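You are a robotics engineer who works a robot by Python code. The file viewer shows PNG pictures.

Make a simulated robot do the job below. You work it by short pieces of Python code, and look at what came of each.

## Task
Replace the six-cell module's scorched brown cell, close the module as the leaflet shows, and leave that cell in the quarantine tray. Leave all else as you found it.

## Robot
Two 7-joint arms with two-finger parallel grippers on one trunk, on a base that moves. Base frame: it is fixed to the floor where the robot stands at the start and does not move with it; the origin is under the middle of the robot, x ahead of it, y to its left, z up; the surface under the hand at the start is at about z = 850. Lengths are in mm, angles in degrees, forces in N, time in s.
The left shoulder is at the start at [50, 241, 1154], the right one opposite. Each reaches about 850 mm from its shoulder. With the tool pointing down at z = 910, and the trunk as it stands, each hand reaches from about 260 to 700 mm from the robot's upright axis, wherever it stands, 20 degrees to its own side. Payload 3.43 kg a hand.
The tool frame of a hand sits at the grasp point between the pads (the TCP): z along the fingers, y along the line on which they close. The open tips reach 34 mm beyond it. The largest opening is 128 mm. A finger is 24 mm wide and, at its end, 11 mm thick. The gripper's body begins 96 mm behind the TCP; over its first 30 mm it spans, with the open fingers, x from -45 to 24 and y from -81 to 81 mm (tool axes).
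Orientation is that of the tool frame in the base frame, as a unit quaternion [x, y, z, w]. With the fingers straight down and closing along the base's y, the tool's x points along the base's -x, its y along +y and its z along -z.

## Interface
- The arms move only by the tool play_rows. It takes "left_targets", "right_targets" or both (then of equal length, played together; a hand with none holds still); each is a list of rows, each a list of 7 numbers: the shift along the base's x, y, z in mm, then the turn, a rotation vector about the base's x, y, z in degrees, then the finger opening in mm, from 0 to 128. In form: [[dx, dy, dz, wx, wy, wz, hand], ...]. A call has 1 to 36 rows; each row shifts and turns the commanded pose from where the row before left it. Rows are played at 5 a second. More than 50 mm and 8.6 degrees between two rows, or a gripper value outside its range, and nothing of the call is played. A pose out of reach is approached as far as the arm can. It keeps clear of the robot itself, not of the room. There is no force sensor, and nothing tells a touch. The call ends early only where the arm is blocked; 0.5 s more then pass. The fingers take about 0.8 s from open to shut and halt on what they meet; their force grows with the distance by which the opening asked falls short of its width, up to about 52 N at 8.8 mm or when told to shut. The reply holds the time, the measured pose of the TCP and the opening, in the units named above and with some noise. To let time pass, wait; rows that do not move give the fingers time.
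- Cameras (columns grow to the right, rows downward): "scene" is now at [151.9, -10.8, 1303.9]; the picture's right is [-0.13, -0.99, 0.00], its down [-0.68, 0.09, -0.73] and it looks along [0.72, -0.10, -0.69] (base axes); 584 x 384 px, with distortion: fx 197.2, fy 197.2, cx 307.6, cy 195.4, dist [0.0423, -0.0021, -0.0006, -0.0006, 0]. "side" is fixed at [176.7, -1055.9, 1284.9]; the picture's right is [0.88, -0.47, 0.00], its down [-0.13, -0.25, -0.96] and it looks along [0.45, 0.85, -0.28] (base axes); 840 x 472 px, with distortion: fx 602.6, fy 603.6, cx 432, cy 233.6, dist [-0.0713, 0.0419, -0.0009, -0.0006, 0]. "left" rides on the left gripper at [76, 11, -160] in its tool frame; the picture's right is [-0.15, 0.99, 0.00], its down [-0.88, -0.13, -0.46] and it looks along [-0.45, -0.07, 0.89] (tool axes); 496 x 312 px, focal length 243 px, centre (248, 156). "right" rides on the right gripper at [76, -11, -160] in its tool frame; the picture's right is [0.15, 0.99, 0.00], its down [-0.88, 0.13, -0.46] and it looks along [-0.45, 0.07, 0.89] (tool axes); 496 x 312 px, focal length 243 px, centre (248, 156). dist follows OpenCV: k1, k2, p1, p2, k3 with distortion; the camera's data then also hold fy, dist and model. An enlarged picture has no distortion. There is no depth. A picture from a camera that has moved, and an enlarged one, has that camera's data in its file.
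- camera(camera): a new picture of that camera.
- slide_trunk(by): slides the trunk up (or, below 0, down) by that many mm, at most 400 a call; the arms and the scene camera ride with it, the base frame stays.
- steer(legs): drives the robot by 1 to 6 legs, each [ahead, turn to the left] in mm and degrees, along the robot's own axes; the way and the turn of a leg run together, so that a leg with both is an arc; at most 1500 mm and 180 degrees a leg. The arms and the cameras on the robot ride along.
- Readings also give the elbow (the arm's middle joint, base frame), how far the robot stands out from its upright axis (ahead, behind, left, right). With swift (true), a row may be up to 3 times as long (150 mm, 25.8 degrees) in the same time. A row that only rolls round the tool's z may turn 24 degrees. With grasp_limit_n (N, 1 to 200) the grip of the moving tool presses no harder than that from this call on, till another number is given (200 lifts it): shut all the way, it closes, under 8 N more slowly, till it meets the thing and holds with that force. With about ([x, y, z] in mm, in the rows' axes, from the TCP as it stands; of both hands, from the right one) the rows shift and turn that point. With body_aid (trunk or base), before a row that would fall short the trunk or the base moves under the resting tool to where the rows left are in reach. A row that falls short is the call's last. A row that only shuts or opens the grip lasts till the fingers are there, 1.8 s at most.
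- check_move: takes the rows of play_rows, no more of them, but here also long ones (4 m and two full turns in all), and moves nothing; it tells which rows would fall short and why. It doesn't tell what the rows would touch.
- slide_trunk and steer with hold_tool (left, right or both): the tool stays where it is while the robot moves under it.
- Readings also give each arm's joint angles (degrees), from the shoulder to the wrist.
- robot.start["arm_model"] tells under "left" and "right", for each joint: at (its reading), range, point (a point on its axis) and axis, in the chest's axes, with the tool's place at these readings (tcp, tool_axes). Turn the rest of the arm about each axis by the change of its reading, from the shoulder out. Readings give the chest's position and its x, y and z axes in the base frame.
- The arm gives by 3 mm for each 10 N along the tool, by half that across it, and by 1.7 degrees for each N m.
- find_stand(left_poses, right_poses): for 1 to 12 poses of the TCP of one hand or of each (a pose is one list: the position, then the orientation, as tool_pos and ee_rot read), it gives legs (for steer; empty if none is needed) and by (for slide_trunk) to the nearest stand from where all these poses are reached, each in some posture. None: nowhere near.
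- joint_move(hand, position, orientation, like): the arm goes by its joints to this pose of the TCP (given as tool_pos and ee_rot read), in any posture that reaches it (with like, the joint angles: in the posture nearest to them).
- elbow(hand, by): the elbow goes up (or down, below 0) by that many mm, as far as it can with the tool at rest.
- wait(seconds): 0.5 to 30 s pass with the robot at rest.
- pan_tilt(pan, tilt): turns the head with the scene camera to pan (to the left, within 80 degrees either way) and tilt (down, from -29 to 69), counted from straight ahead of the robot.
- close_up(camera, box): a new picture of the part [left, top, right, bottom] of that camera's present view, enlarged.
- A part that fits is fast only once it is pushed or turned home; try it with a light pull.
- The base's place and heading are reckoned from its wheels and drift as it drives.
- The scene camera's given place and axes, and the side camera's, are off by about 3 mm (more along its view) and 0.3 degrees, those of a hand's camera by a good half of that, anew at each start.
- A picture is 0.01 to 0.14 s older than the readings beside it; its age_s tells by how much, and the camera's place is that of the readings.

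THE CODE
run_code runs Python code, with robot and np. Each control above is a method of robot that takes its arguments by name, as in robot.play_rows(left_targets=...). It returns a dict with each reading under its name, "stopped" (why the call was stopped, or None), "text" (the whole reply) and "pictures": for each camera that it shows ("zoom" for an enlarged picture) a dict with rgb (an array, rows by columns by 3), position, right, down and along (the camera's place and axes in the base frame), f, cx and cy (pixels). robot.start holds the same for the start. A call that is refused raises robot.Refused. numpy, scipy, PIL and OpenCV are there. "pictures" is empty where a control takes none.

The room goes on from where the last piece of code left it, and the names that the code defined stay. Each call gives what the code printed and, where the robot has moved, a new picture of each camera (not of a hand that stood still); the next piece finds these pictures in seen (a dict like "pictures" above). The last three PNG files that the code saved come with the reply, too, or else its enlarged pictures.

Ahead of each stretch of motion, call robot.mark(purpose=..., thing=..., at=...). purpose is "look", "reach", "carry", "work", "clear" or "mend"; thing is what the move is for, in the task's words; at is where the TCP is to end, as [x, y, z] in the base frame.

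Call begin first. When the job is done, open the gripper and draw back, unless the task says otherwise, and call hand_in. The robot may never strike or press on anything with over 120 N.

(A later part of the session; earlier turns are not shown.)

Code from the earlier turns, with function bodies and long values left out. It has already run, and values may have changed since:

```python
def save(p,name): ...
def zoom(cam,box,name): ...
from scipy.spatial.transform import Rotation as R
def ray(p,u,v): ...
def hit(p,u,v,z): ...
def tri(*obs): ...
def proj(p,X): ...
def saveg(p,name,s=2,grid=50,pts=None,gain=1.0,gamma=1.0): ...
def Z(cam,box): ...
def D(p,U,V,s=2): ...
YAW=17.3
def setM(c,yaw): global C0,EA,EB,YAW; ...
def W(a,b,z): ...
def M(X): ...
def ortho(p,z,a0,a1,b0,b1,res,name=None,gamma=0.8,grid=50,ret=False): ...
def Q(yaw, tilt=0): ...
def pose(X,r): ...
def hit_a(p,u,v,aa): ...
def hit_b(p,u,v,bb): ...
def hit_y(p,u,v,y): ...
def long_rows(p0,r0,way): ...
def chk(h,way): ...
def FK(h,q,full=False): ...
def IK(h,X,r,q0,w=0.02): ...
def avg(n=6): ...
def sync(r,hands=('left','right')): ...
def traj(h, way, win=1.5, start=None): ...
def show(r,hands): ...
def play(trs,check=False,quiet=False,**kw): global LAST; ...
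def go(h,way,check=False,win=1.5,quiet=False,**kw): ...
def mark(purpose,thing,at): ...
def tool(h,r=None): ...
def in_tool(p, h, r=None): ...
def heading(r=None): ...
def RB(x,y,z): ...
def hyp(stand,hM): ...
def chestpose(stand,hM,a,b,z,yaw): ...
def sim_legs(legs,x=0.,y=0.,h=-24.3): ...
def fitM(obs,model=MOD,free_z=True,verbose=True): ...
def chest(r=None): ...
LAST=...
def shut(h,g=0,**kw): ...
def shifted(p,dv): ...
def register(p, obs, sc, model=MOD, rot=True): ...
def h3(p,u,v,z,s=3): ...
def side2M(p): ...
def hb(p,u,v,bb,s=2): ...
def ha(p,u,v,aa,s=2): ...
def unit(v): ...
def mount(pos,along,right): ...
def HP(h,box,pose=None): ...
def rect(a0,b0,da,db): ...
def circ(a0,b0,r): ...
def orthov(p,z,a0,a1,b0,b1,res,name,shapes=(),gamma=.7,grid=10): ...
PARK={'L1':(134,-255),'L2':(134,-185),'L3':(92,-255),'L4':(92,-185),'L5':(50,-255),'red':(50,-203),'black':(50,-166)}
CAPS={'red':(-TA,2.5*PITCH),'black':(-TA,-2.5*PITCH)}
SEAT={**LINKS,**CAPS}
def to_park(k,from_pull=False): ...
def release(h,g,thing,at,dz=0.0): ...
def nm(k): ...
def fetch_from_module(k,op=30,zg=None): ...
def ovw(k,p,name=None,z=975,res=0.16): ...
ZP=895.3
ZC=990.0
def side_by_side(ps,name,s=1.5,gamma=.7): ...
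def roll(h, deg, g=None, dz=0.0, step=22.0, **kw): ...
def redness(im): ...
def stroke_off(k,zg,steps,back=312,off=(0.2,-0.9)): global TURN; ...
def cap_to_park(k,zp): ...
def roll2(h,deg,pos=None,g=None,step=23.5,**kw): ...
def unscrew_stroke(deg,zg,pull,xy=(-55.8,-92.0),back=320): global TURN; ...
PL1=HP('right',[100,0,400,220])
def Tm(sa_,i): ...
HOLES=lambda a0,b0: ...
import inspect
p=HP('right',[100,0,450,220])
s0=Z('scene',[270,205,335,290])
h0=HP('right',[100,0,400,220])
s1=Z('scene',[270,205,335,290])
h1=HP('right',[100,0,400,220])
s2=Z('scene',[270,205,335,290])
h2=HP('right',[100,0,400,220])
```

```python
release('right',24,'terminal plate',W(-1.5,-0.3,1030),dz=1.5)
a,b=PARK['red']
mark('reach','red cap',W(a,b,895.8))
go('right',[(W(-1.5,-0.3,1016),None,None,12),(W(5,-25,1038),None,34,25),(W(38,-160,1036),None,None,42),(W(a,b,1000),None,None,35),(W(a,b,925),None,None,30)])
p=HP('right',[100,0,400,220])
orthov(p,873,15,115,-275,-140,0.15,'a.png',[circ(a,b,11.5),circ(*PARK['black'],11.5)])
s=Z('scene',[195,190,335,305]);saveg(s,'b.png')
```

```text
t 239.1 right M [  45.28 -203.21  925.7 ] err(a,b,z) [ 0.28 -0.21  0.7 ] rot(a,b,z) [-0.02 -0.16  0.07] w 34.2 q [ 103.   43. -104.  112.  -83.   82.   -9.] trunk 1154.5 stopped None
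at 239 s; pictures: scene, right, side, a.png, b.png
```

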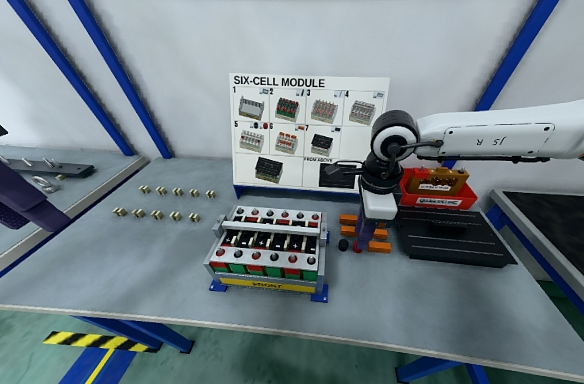

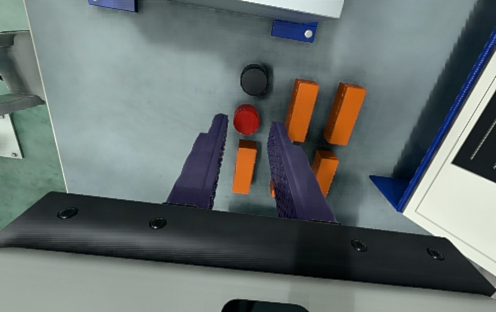

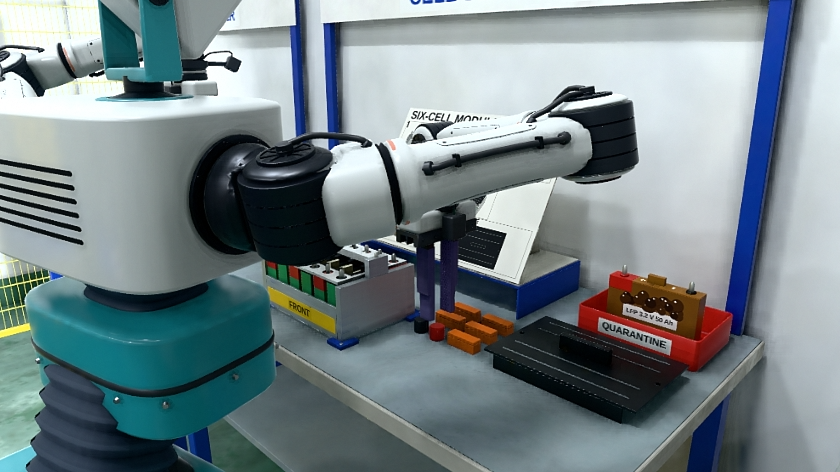

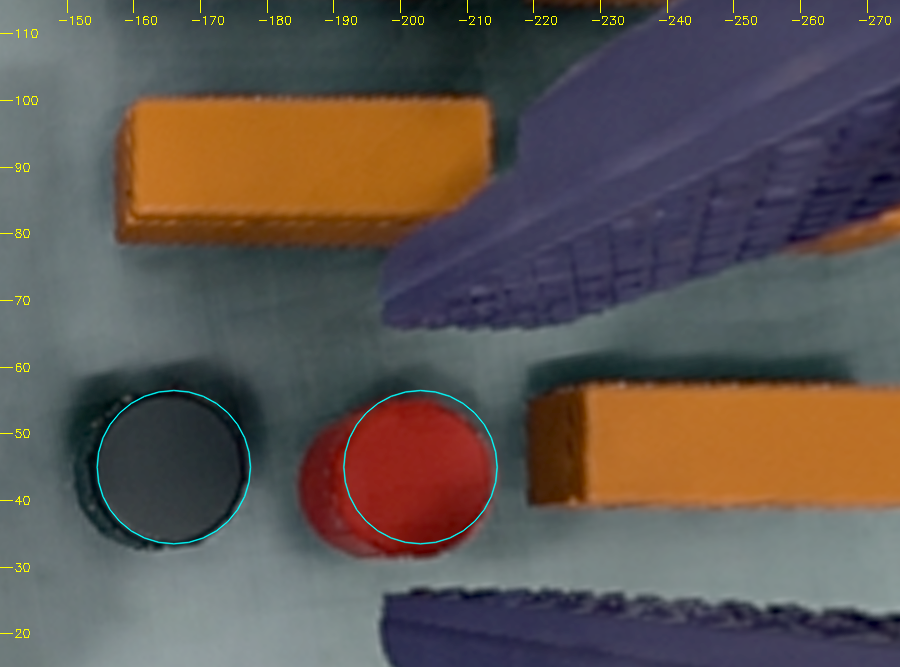

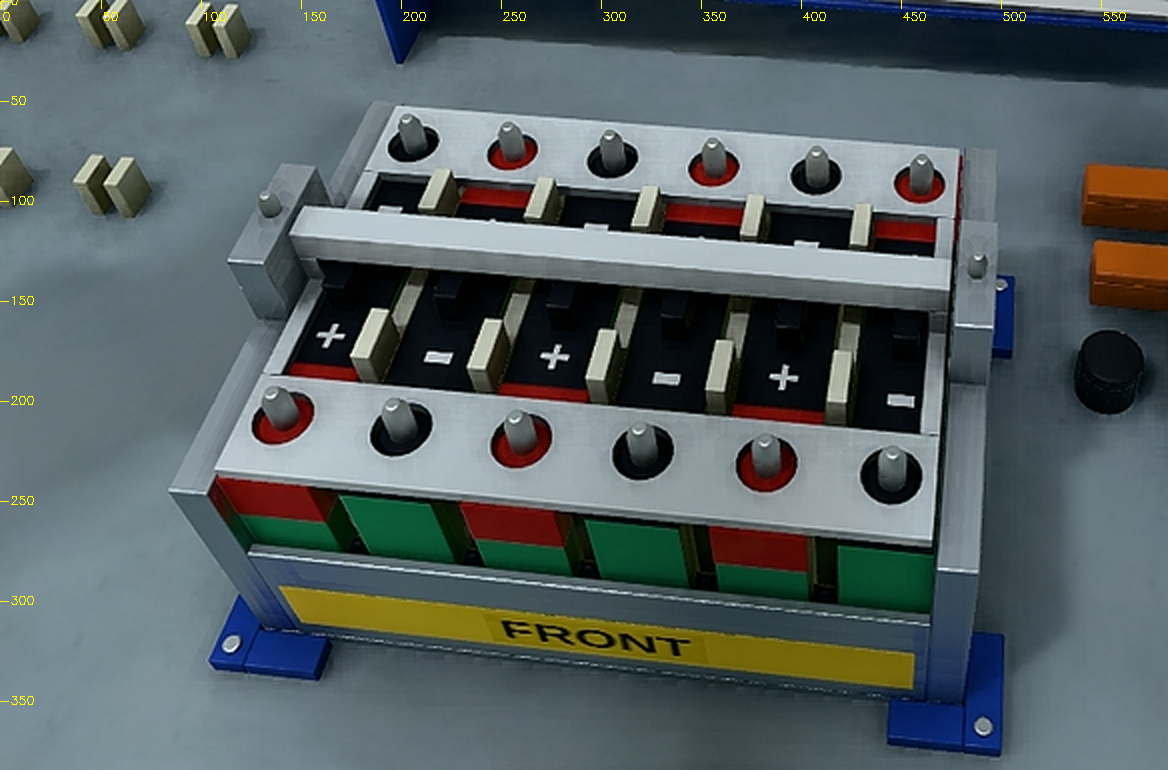

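```python
mark('reach','red cap',W(43.4,-202.6,895.5))
go('right',[(W(43.4,-202.6,895.5),None,None,12)])
shut('right')
p=HP('right',[200,70,300,170]);CAPH=p
orthov(p,873.0,25,65,-225,-180,0.08,'a.png',[circ(43.4,-202.6,11.5)])
def yawpath(pts):
    return [(W(*p) if p is not None else None,Q(YAW+y) if y is not None else None,g,v) for p,y,g,v in pts]
WAY=yawpath([((43.4,-202.6,930),-90,None,18),((38,-190,1030),-75,None,35),((20,-140,1048),-55,None,35),((-20,-10,1050),5,None,35),((-50,75,1046),60,None,35),((-55.3,88.5,1022),73,None,15)])
print(go('right',WAY,check=True))
```

```text
t 240.5 right M [  44.36 -203.15  895.1 ] err(a,b,z) [ 0.96 -0.55 -0.4 ] rot(a,b,z) [-0.02 -0.16  0.16] w 34.2 q [ 100.   43. -106.  113.  -87.   79.   -8.] trunk 1154.5 stopped None
t 241.3 right M [  44.36 -203.15  895.2 ] err(a,b,z) [ 0.96 -0.55 -0.3 ] rot(a,b,z) [-0.02 -0.16  0.16] w 22.3 q [ 100.   43. -106.  113.  -87.   79.   -8.] trunk 1154.5 stopped None
25 rows; every row is in reach
None
at 241 s; pictures: scene, right, side, a.png
```

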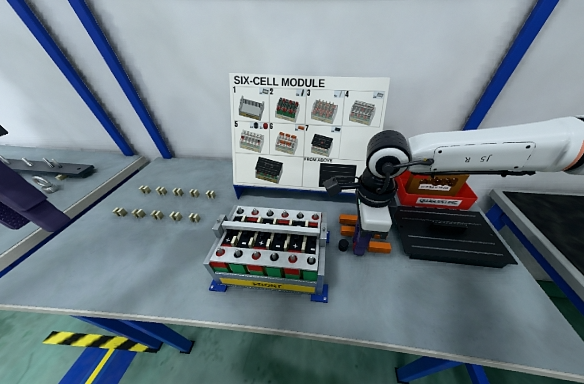

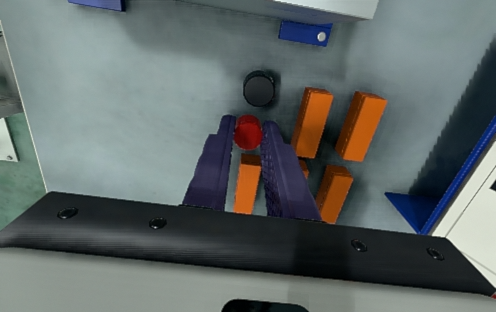

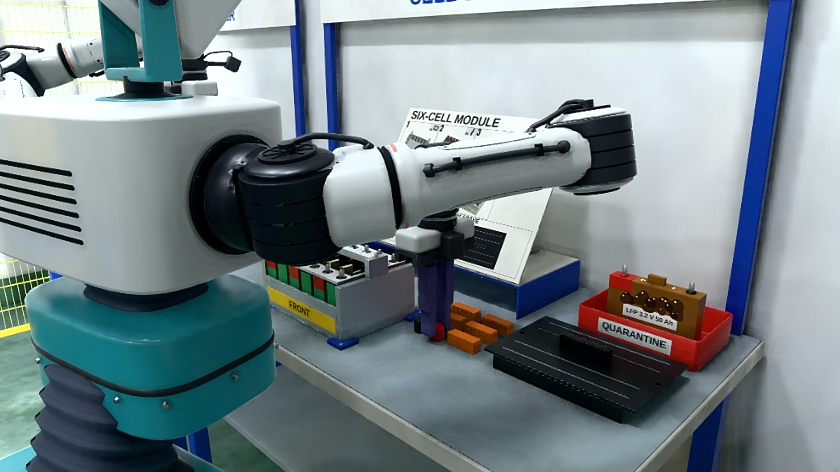

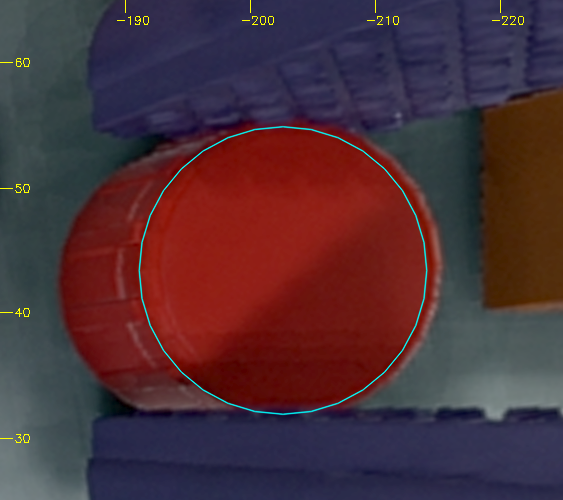

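```python
mark('carry','red cap',W(-55.3,88.5,1001))
go('right',WAY)
p=HP('right',[100,0,400,220])
orthov(p,966.0,-100,10,0,130,0.13,'a.png',[circ(-55.3,88.5,4)]+[circ(-55.3,88.5-35.6*i,4) for i in (1,2)])
s=Z('scene',[195,215,250,275]);saveg(s,'b.png')
```

```text
t 246.7 right M [ -54.85   88.89 1022.3 ] err(a,b,z) [0.45 0.39 0.3 ] rot(a,b,z) [ 0.15  0.21 -0.16] w 22.3 q [ 102.  -11.  -84.   73.  -80.   97. -154.] trunk 1156.1 stopped None
at 247 s; pictures: scene, right, side, a.png, b.png
```

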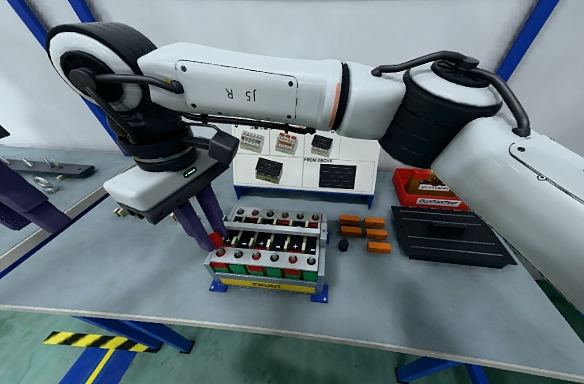

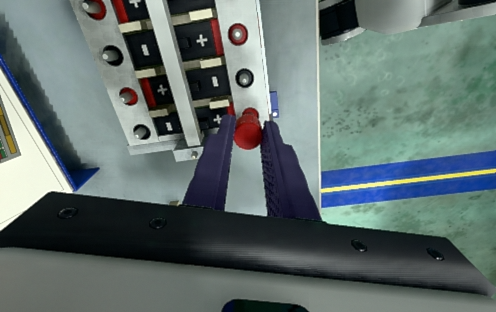

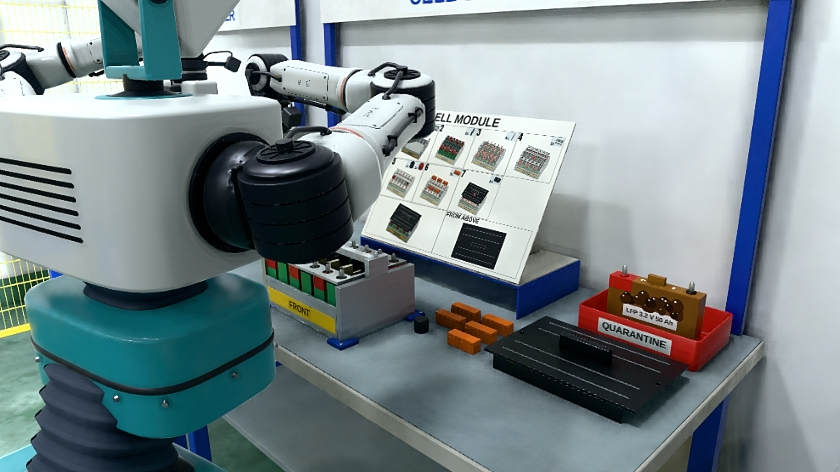

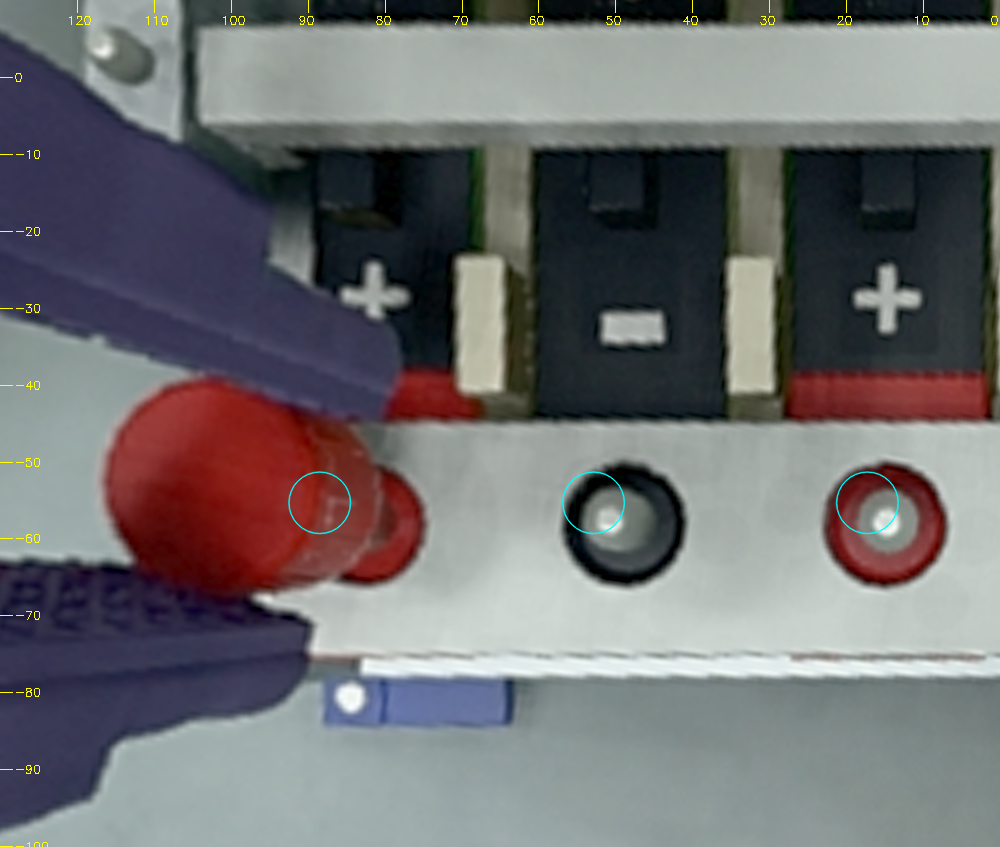

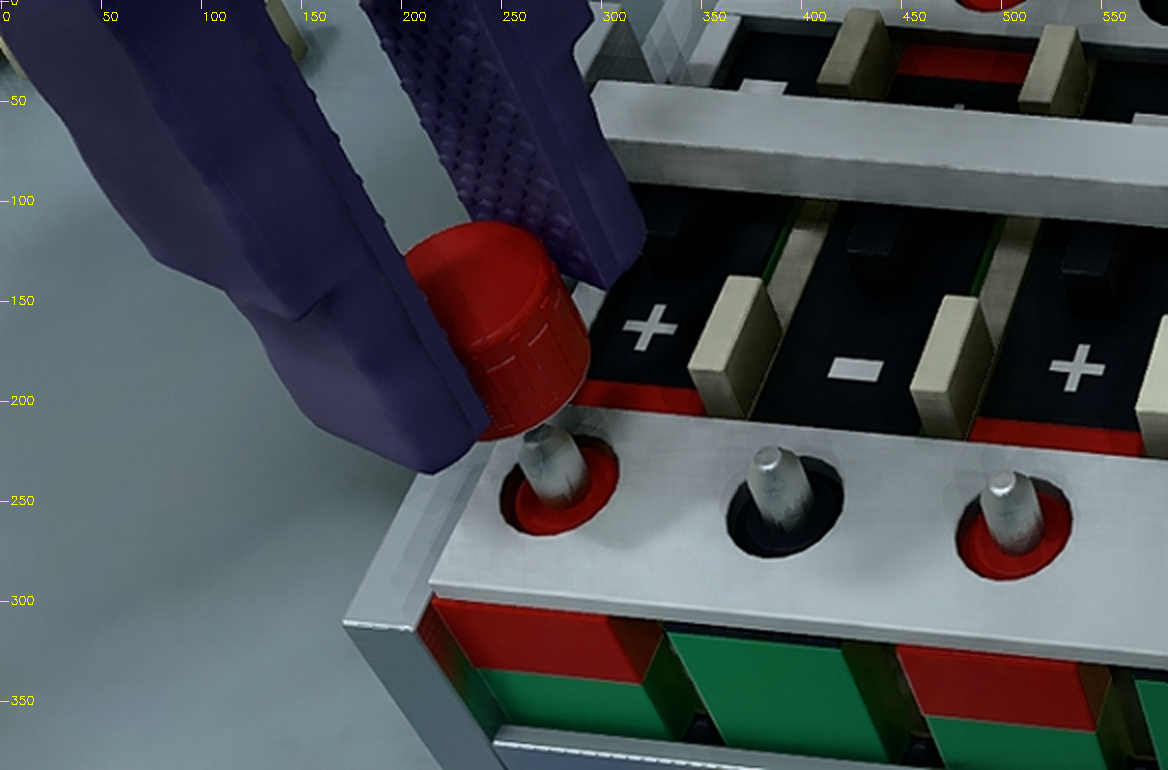

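```python
s=Z('scene',[195,215,250,275])
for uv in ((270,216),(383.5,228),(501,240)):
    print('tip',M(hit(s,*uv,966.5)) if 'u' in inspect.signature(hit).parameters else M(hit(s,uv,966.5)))
orthov(s,999.8,-75,-35,70,110,0.06,'a.png',[circ(-55.3,88.5,11.5)],gamma=.6)
orthov(s,966.5,-75,-35,0,110,0.1,'b.png',[circ(-55.3,88.5-35.6*i,2) for i in range(3)],gamma=.6)
p=HP('right',[200,70,300,170])
orthov(p,999.8,-75,-35,70,110,0.06,'c.png',[circ(-55.3,88.5,11.5)],gamma=.6)
```

```text
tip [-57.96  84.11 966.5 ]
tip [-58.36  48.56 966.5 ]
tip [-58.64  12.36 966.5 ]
at 247 s; pictures: a.png, b.png, c.png
```

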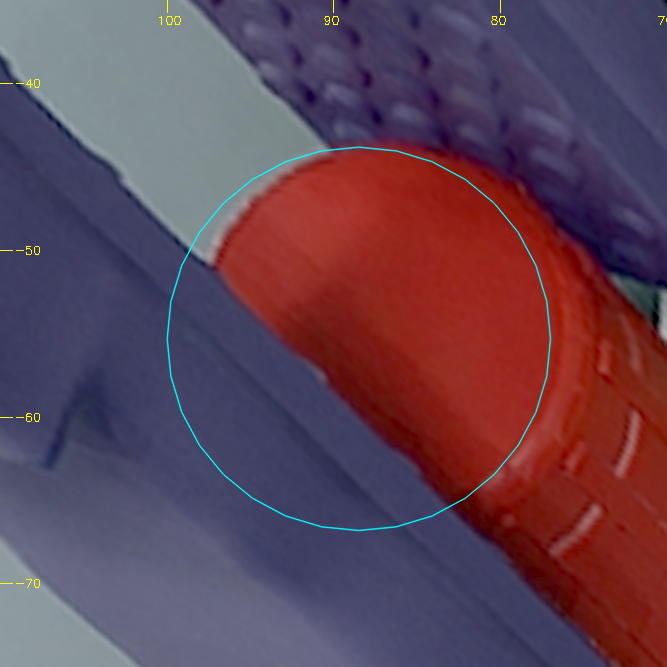

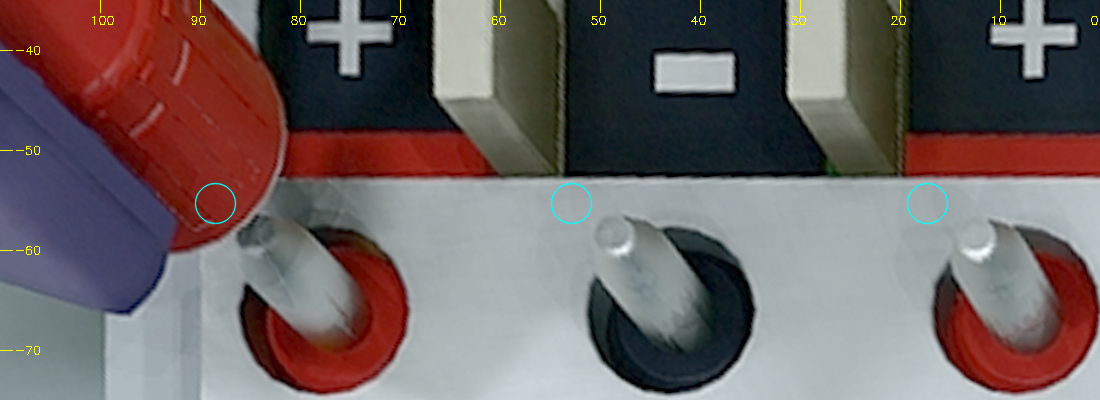

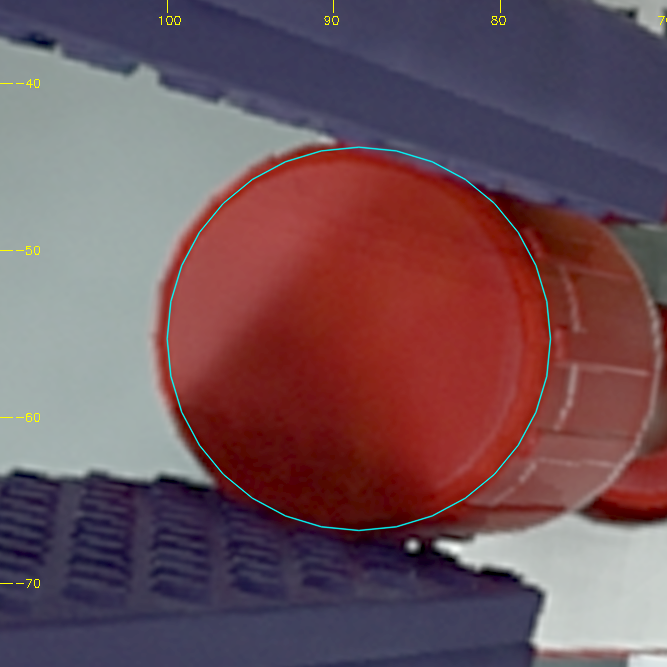

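```python
mark('carry','red cap',W(-58.1,85.7,1001.5))
go('right',[(W(-58.1,85.7,1014),None,None,5),(W(-58.1,85.7,1004),None,None,3.5),(W(-58.1,85.7,999),None,None,2.5)],win=0.8)
s=Z('scene',[195,215,250,275]);saveg(s,'b.png')
p=HP('right',[100,0,400,220])
orthov(p,966.0,-100,10,0,130,0.13,'a.png',[circ(-58.1,85.7-35.6*i,4) for i in (0,1,2)])
```

```text
t 248.4 right M [ -57.79   84.54 1008.7 ] err(a,b,z) [ 0.31 -1.16  9.7 ] rot(a,b,z) [ 0.51  0.02 -0.16] w 22.3 q [ 100.  -10.  -85.   76.  -81.   95. -152.] trunk 1156.0 stopped None
at 248 s; pictures: scene, right, side, b.png, a.png
```

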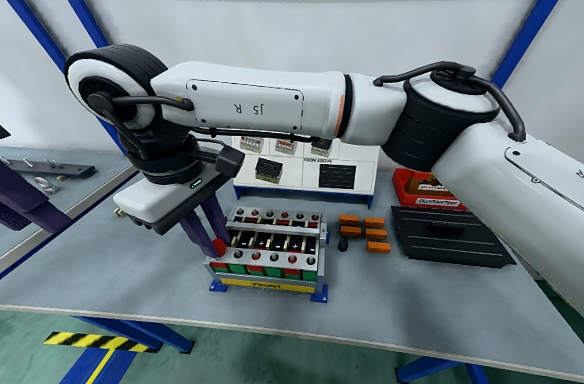

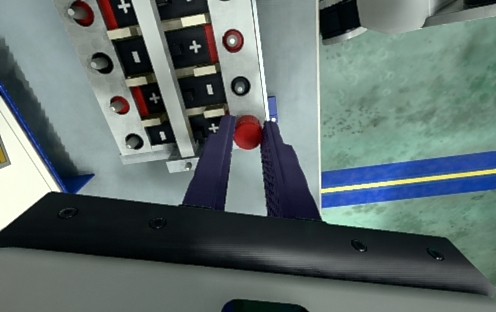

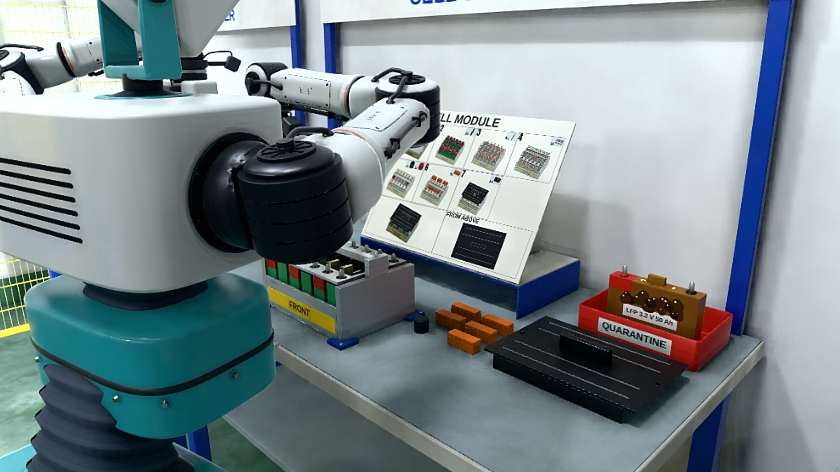

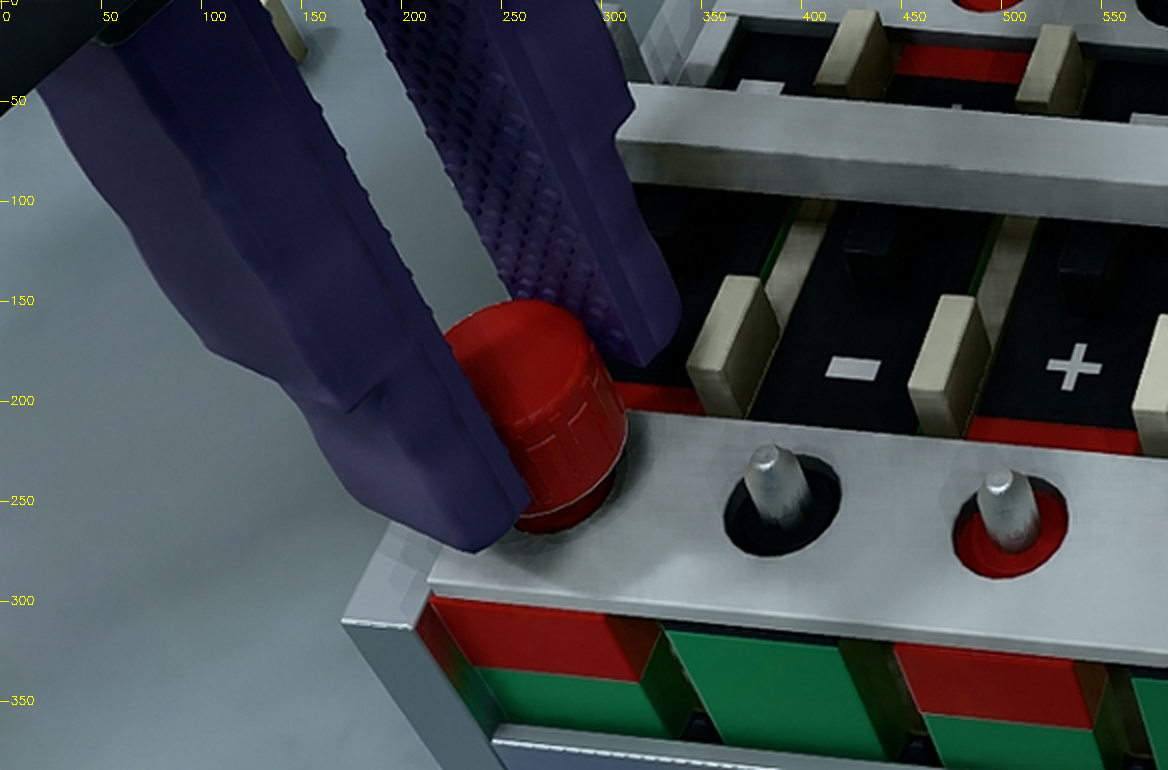

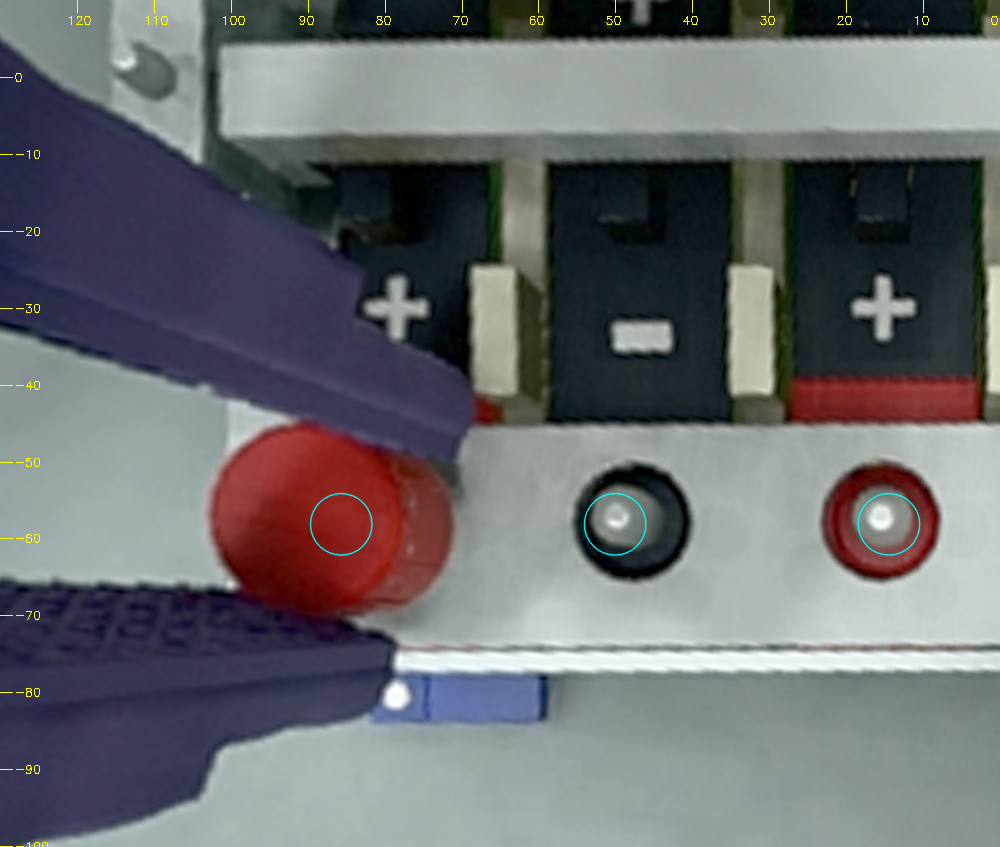

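```python
r=LAST
print([k for k in r.keys()])
s=Z('scene',[200,228,245,275])
orthov(s,986.3,-75,-40,65,105,0.05,'a.png',[circ(-58.2,84.3,11.7)],gamma=.6)
orthov(s,964.7,-75,-40,35,105,0.07,'b.png',[circ(-58.2,84.3,11.7),circ(-58.2,84.3-35.6,2)],gamma=.6)
orthov(s,966.5,-75,-40,0,105,0.1,'c.png',[circ(-58.2,84.3-35.6*i,2) for i in (1,2)],gamma=.6)
```

```text
['stopped', 'text', 'clock', 'left_tool_pos', 'left_ee_rot', 'left_width', 'left_joint angles', 'left_elbow', 'right_tool_pos', 'right_ee_rot', 'right_width', 'right_joint angles', 'right_elbow', "right joints allow a turn about the tool's z of", 'trunk travel left (down, up)', 'robot x, y, heading', 'stands out', 'chest position', 'chest axes', 'head pan, tilt', 'pictures']
at 248 s; pictures: a.png, b.png, c.png
```

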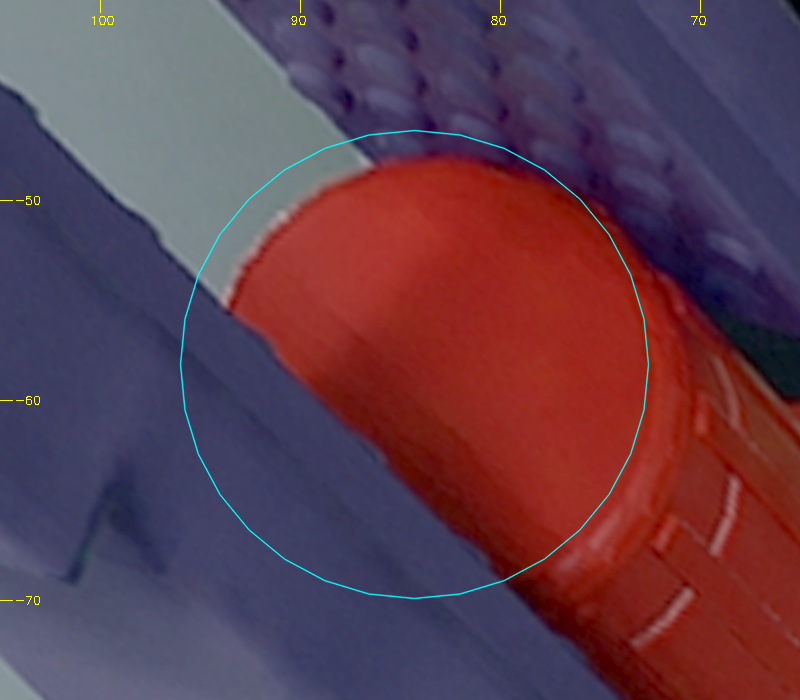

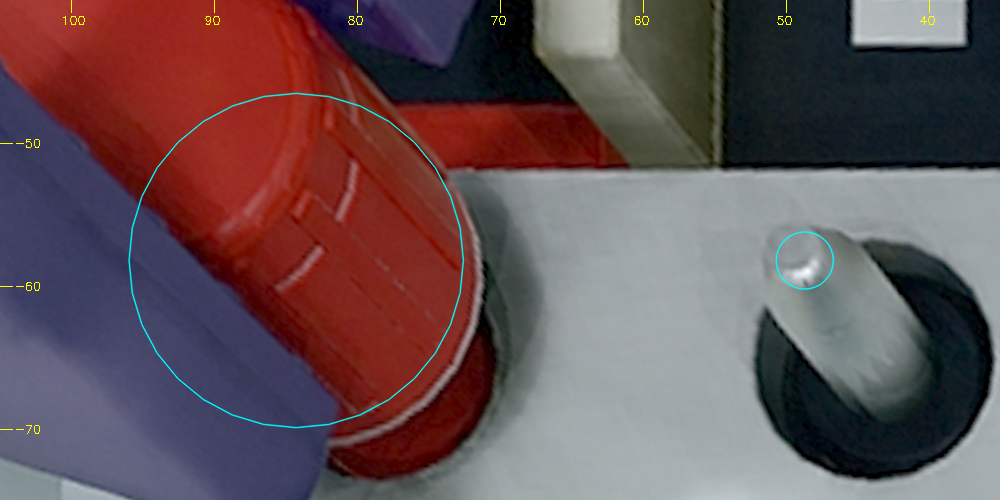

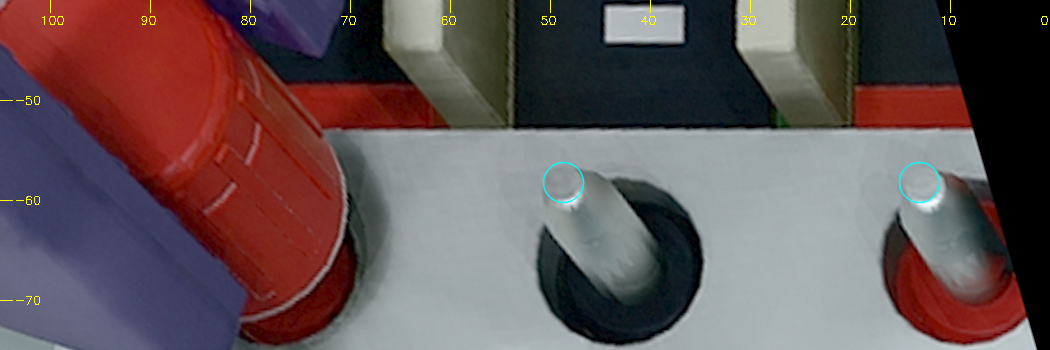

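```python
def meas(h='right'):
    return (np.array(LAST[h+'_tool_pos']),R.from_quat(LAST[h+'_ee_rot']))
p=HP('right',[100,0,400,220],meas())
orthov(p,966.5,-80,70,-5,125,0.15,'a.png',[circ(-57.8+110*j,85.4-35.6*i,2) for i in (0,1,2) for j in (0,1)])
p2=HP('right',[200,20,300,160],meas())
orthov(p2,964.7,-75,-40,5,105,0.08,'b.png',[circ(-57.8,85.4,11.7)]+[circ(-57.8,85.4-35.6*i,2) for i in (1,2)])
p3=HP('right',[215,100,280,160],meas())
saveg(p3,'c.png',gamma=.6)
```

```text
at 248 s; pictures: a.png, b.png, c.png
```

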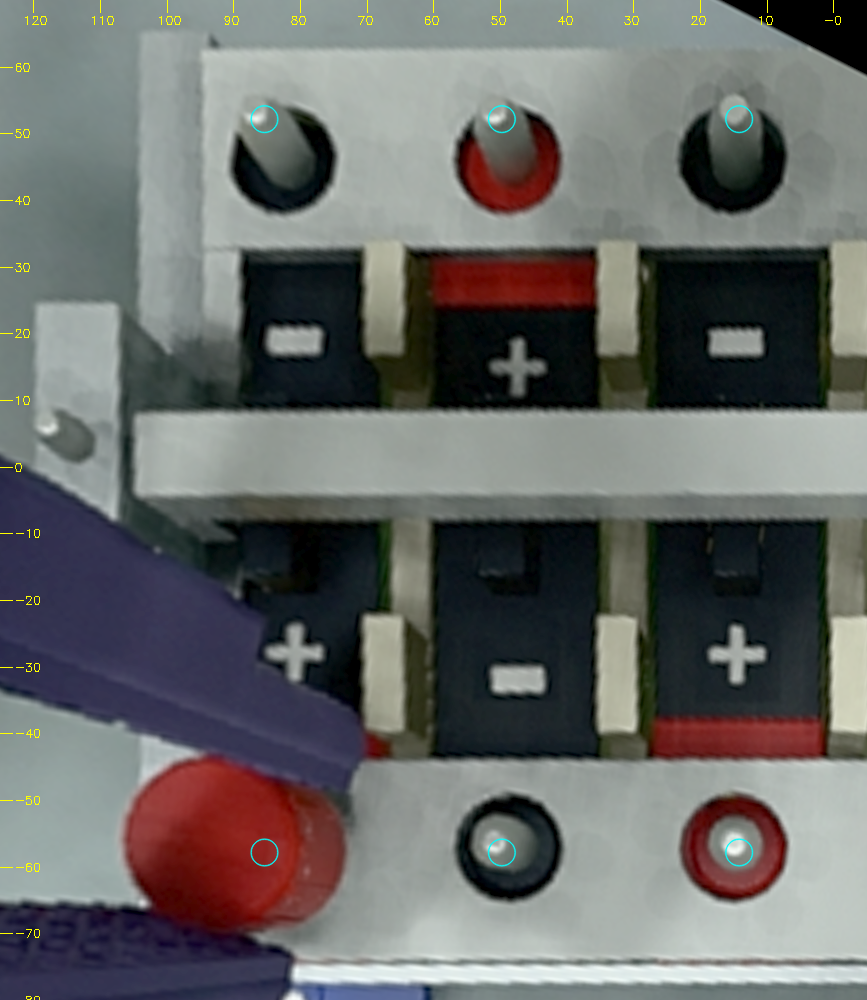

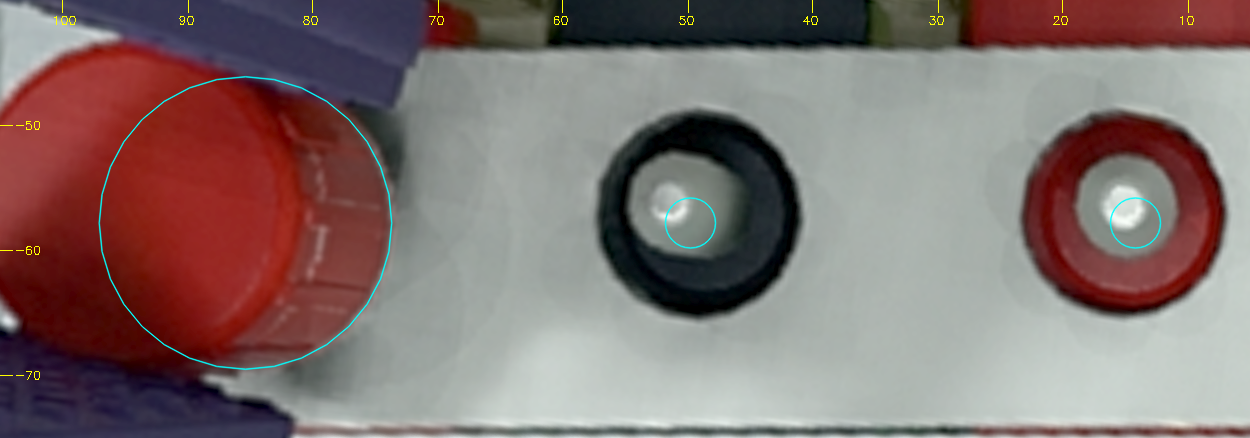

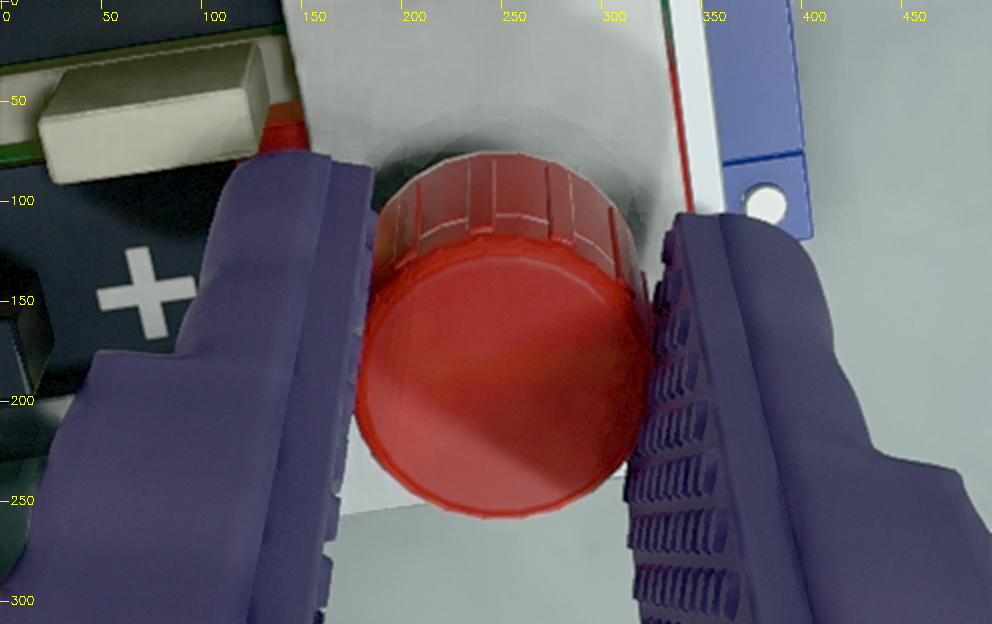

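```python
mark('mend','red cap',W(-56.8,86.6,1001.5))
go('right',[(W(-57.6,86.0,1007.5),None,None,5),(W(-56.8,86.6,1008),None,None,5),(W(-56.8,86.6,1000.5),None,None,2.5)],win=0.5)
s=Z('scene',[195,215,250,275]);saveg(s,'b.png')
p2=HP('right',[200,20,300,160],meas())
orthov(p2,meas()[0][2]-44,-75,-40,5,105,0.08,'a.png',[circ(-56.4,86.7,11.7)]+[circ(-56.4,86.7-35.6*i,2) for i in (1,2)])
```

```text
t 249.9 right M [ -55.28   87.77 1001.9 ] err(a,b,z) [1.52 1.17 1.4 ] rot(a,b,z) [ 0.36  0.06 -0.16] w 22.3 q [ 100.  -10.  -86.   75.  -81.   95. -153.] trunk 1155.2 stopped None
at 250 s; pictures: scene, right, side, b.png, a.png
```

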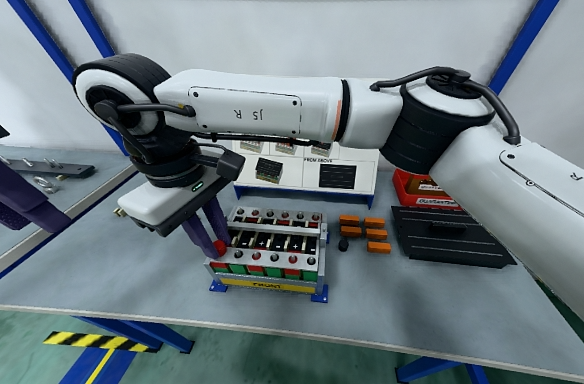

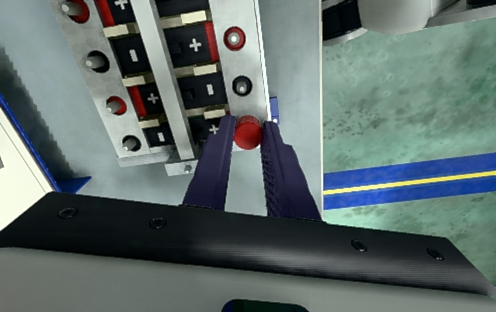

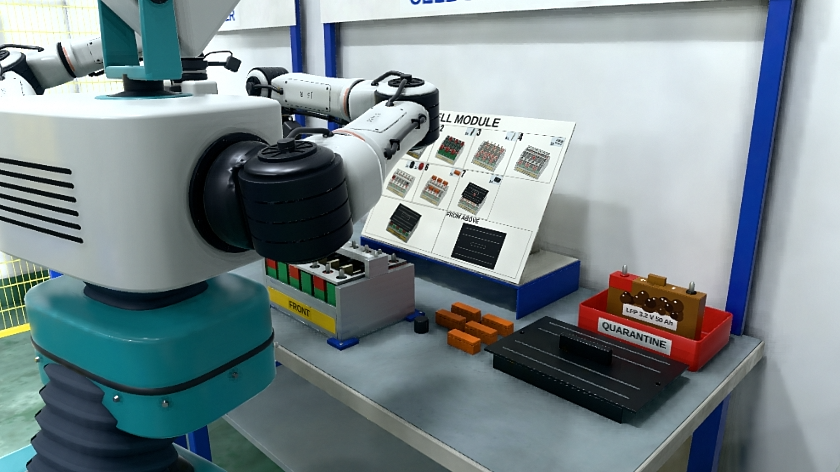

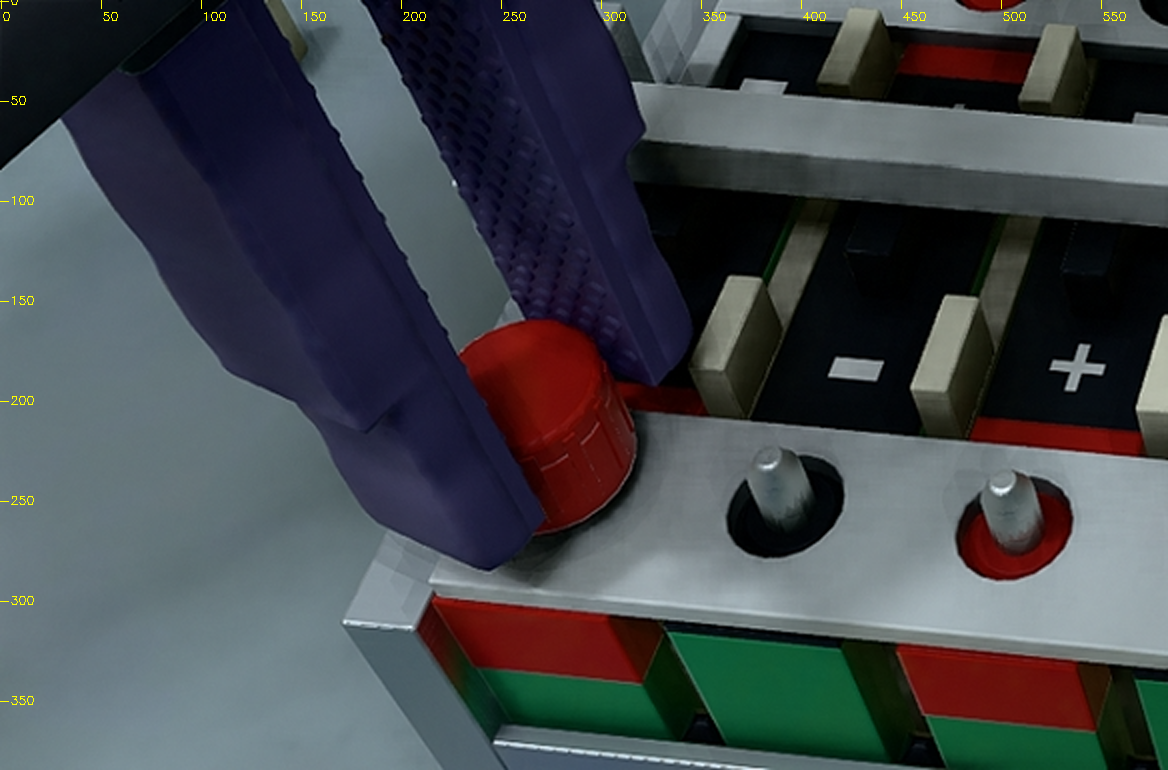

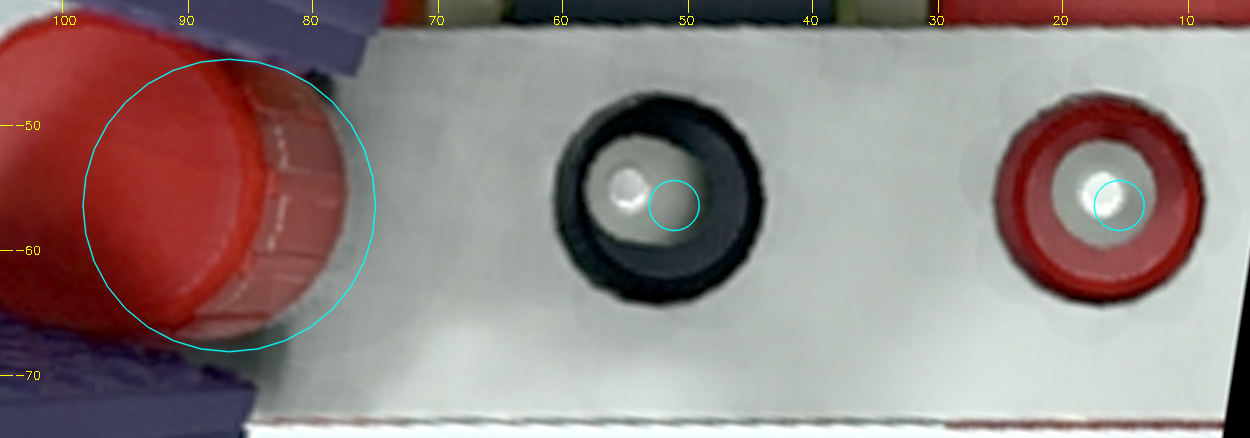

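```python
mark('work','red cap',W(-55.7,87.8,998))
c0=HP('right',[215,100,280,160])
roll2('right',-312,pos=W(-55.7,87.8,999))
c1=HP('right',[215,100,280,160])
s=Z('scene',[195,215,250,275]);saveg(s,'b.png')
side_by_side([c0,c1],'a.png',1.5,.6)
```

```text
t 253.4 right M [-55.58  88.17 999.4 ] err(a,b,z) [0.12 0.37 0.4 ] rot(a,b,z) [-0.09  0.07 -0.02] w 22.3 q [ 121.  -14. -110.   74.  -53.   75.  150.] trunk 1154.9 stopped None
at 253 s; pictures: scene, right, side, b.png, a.png
```

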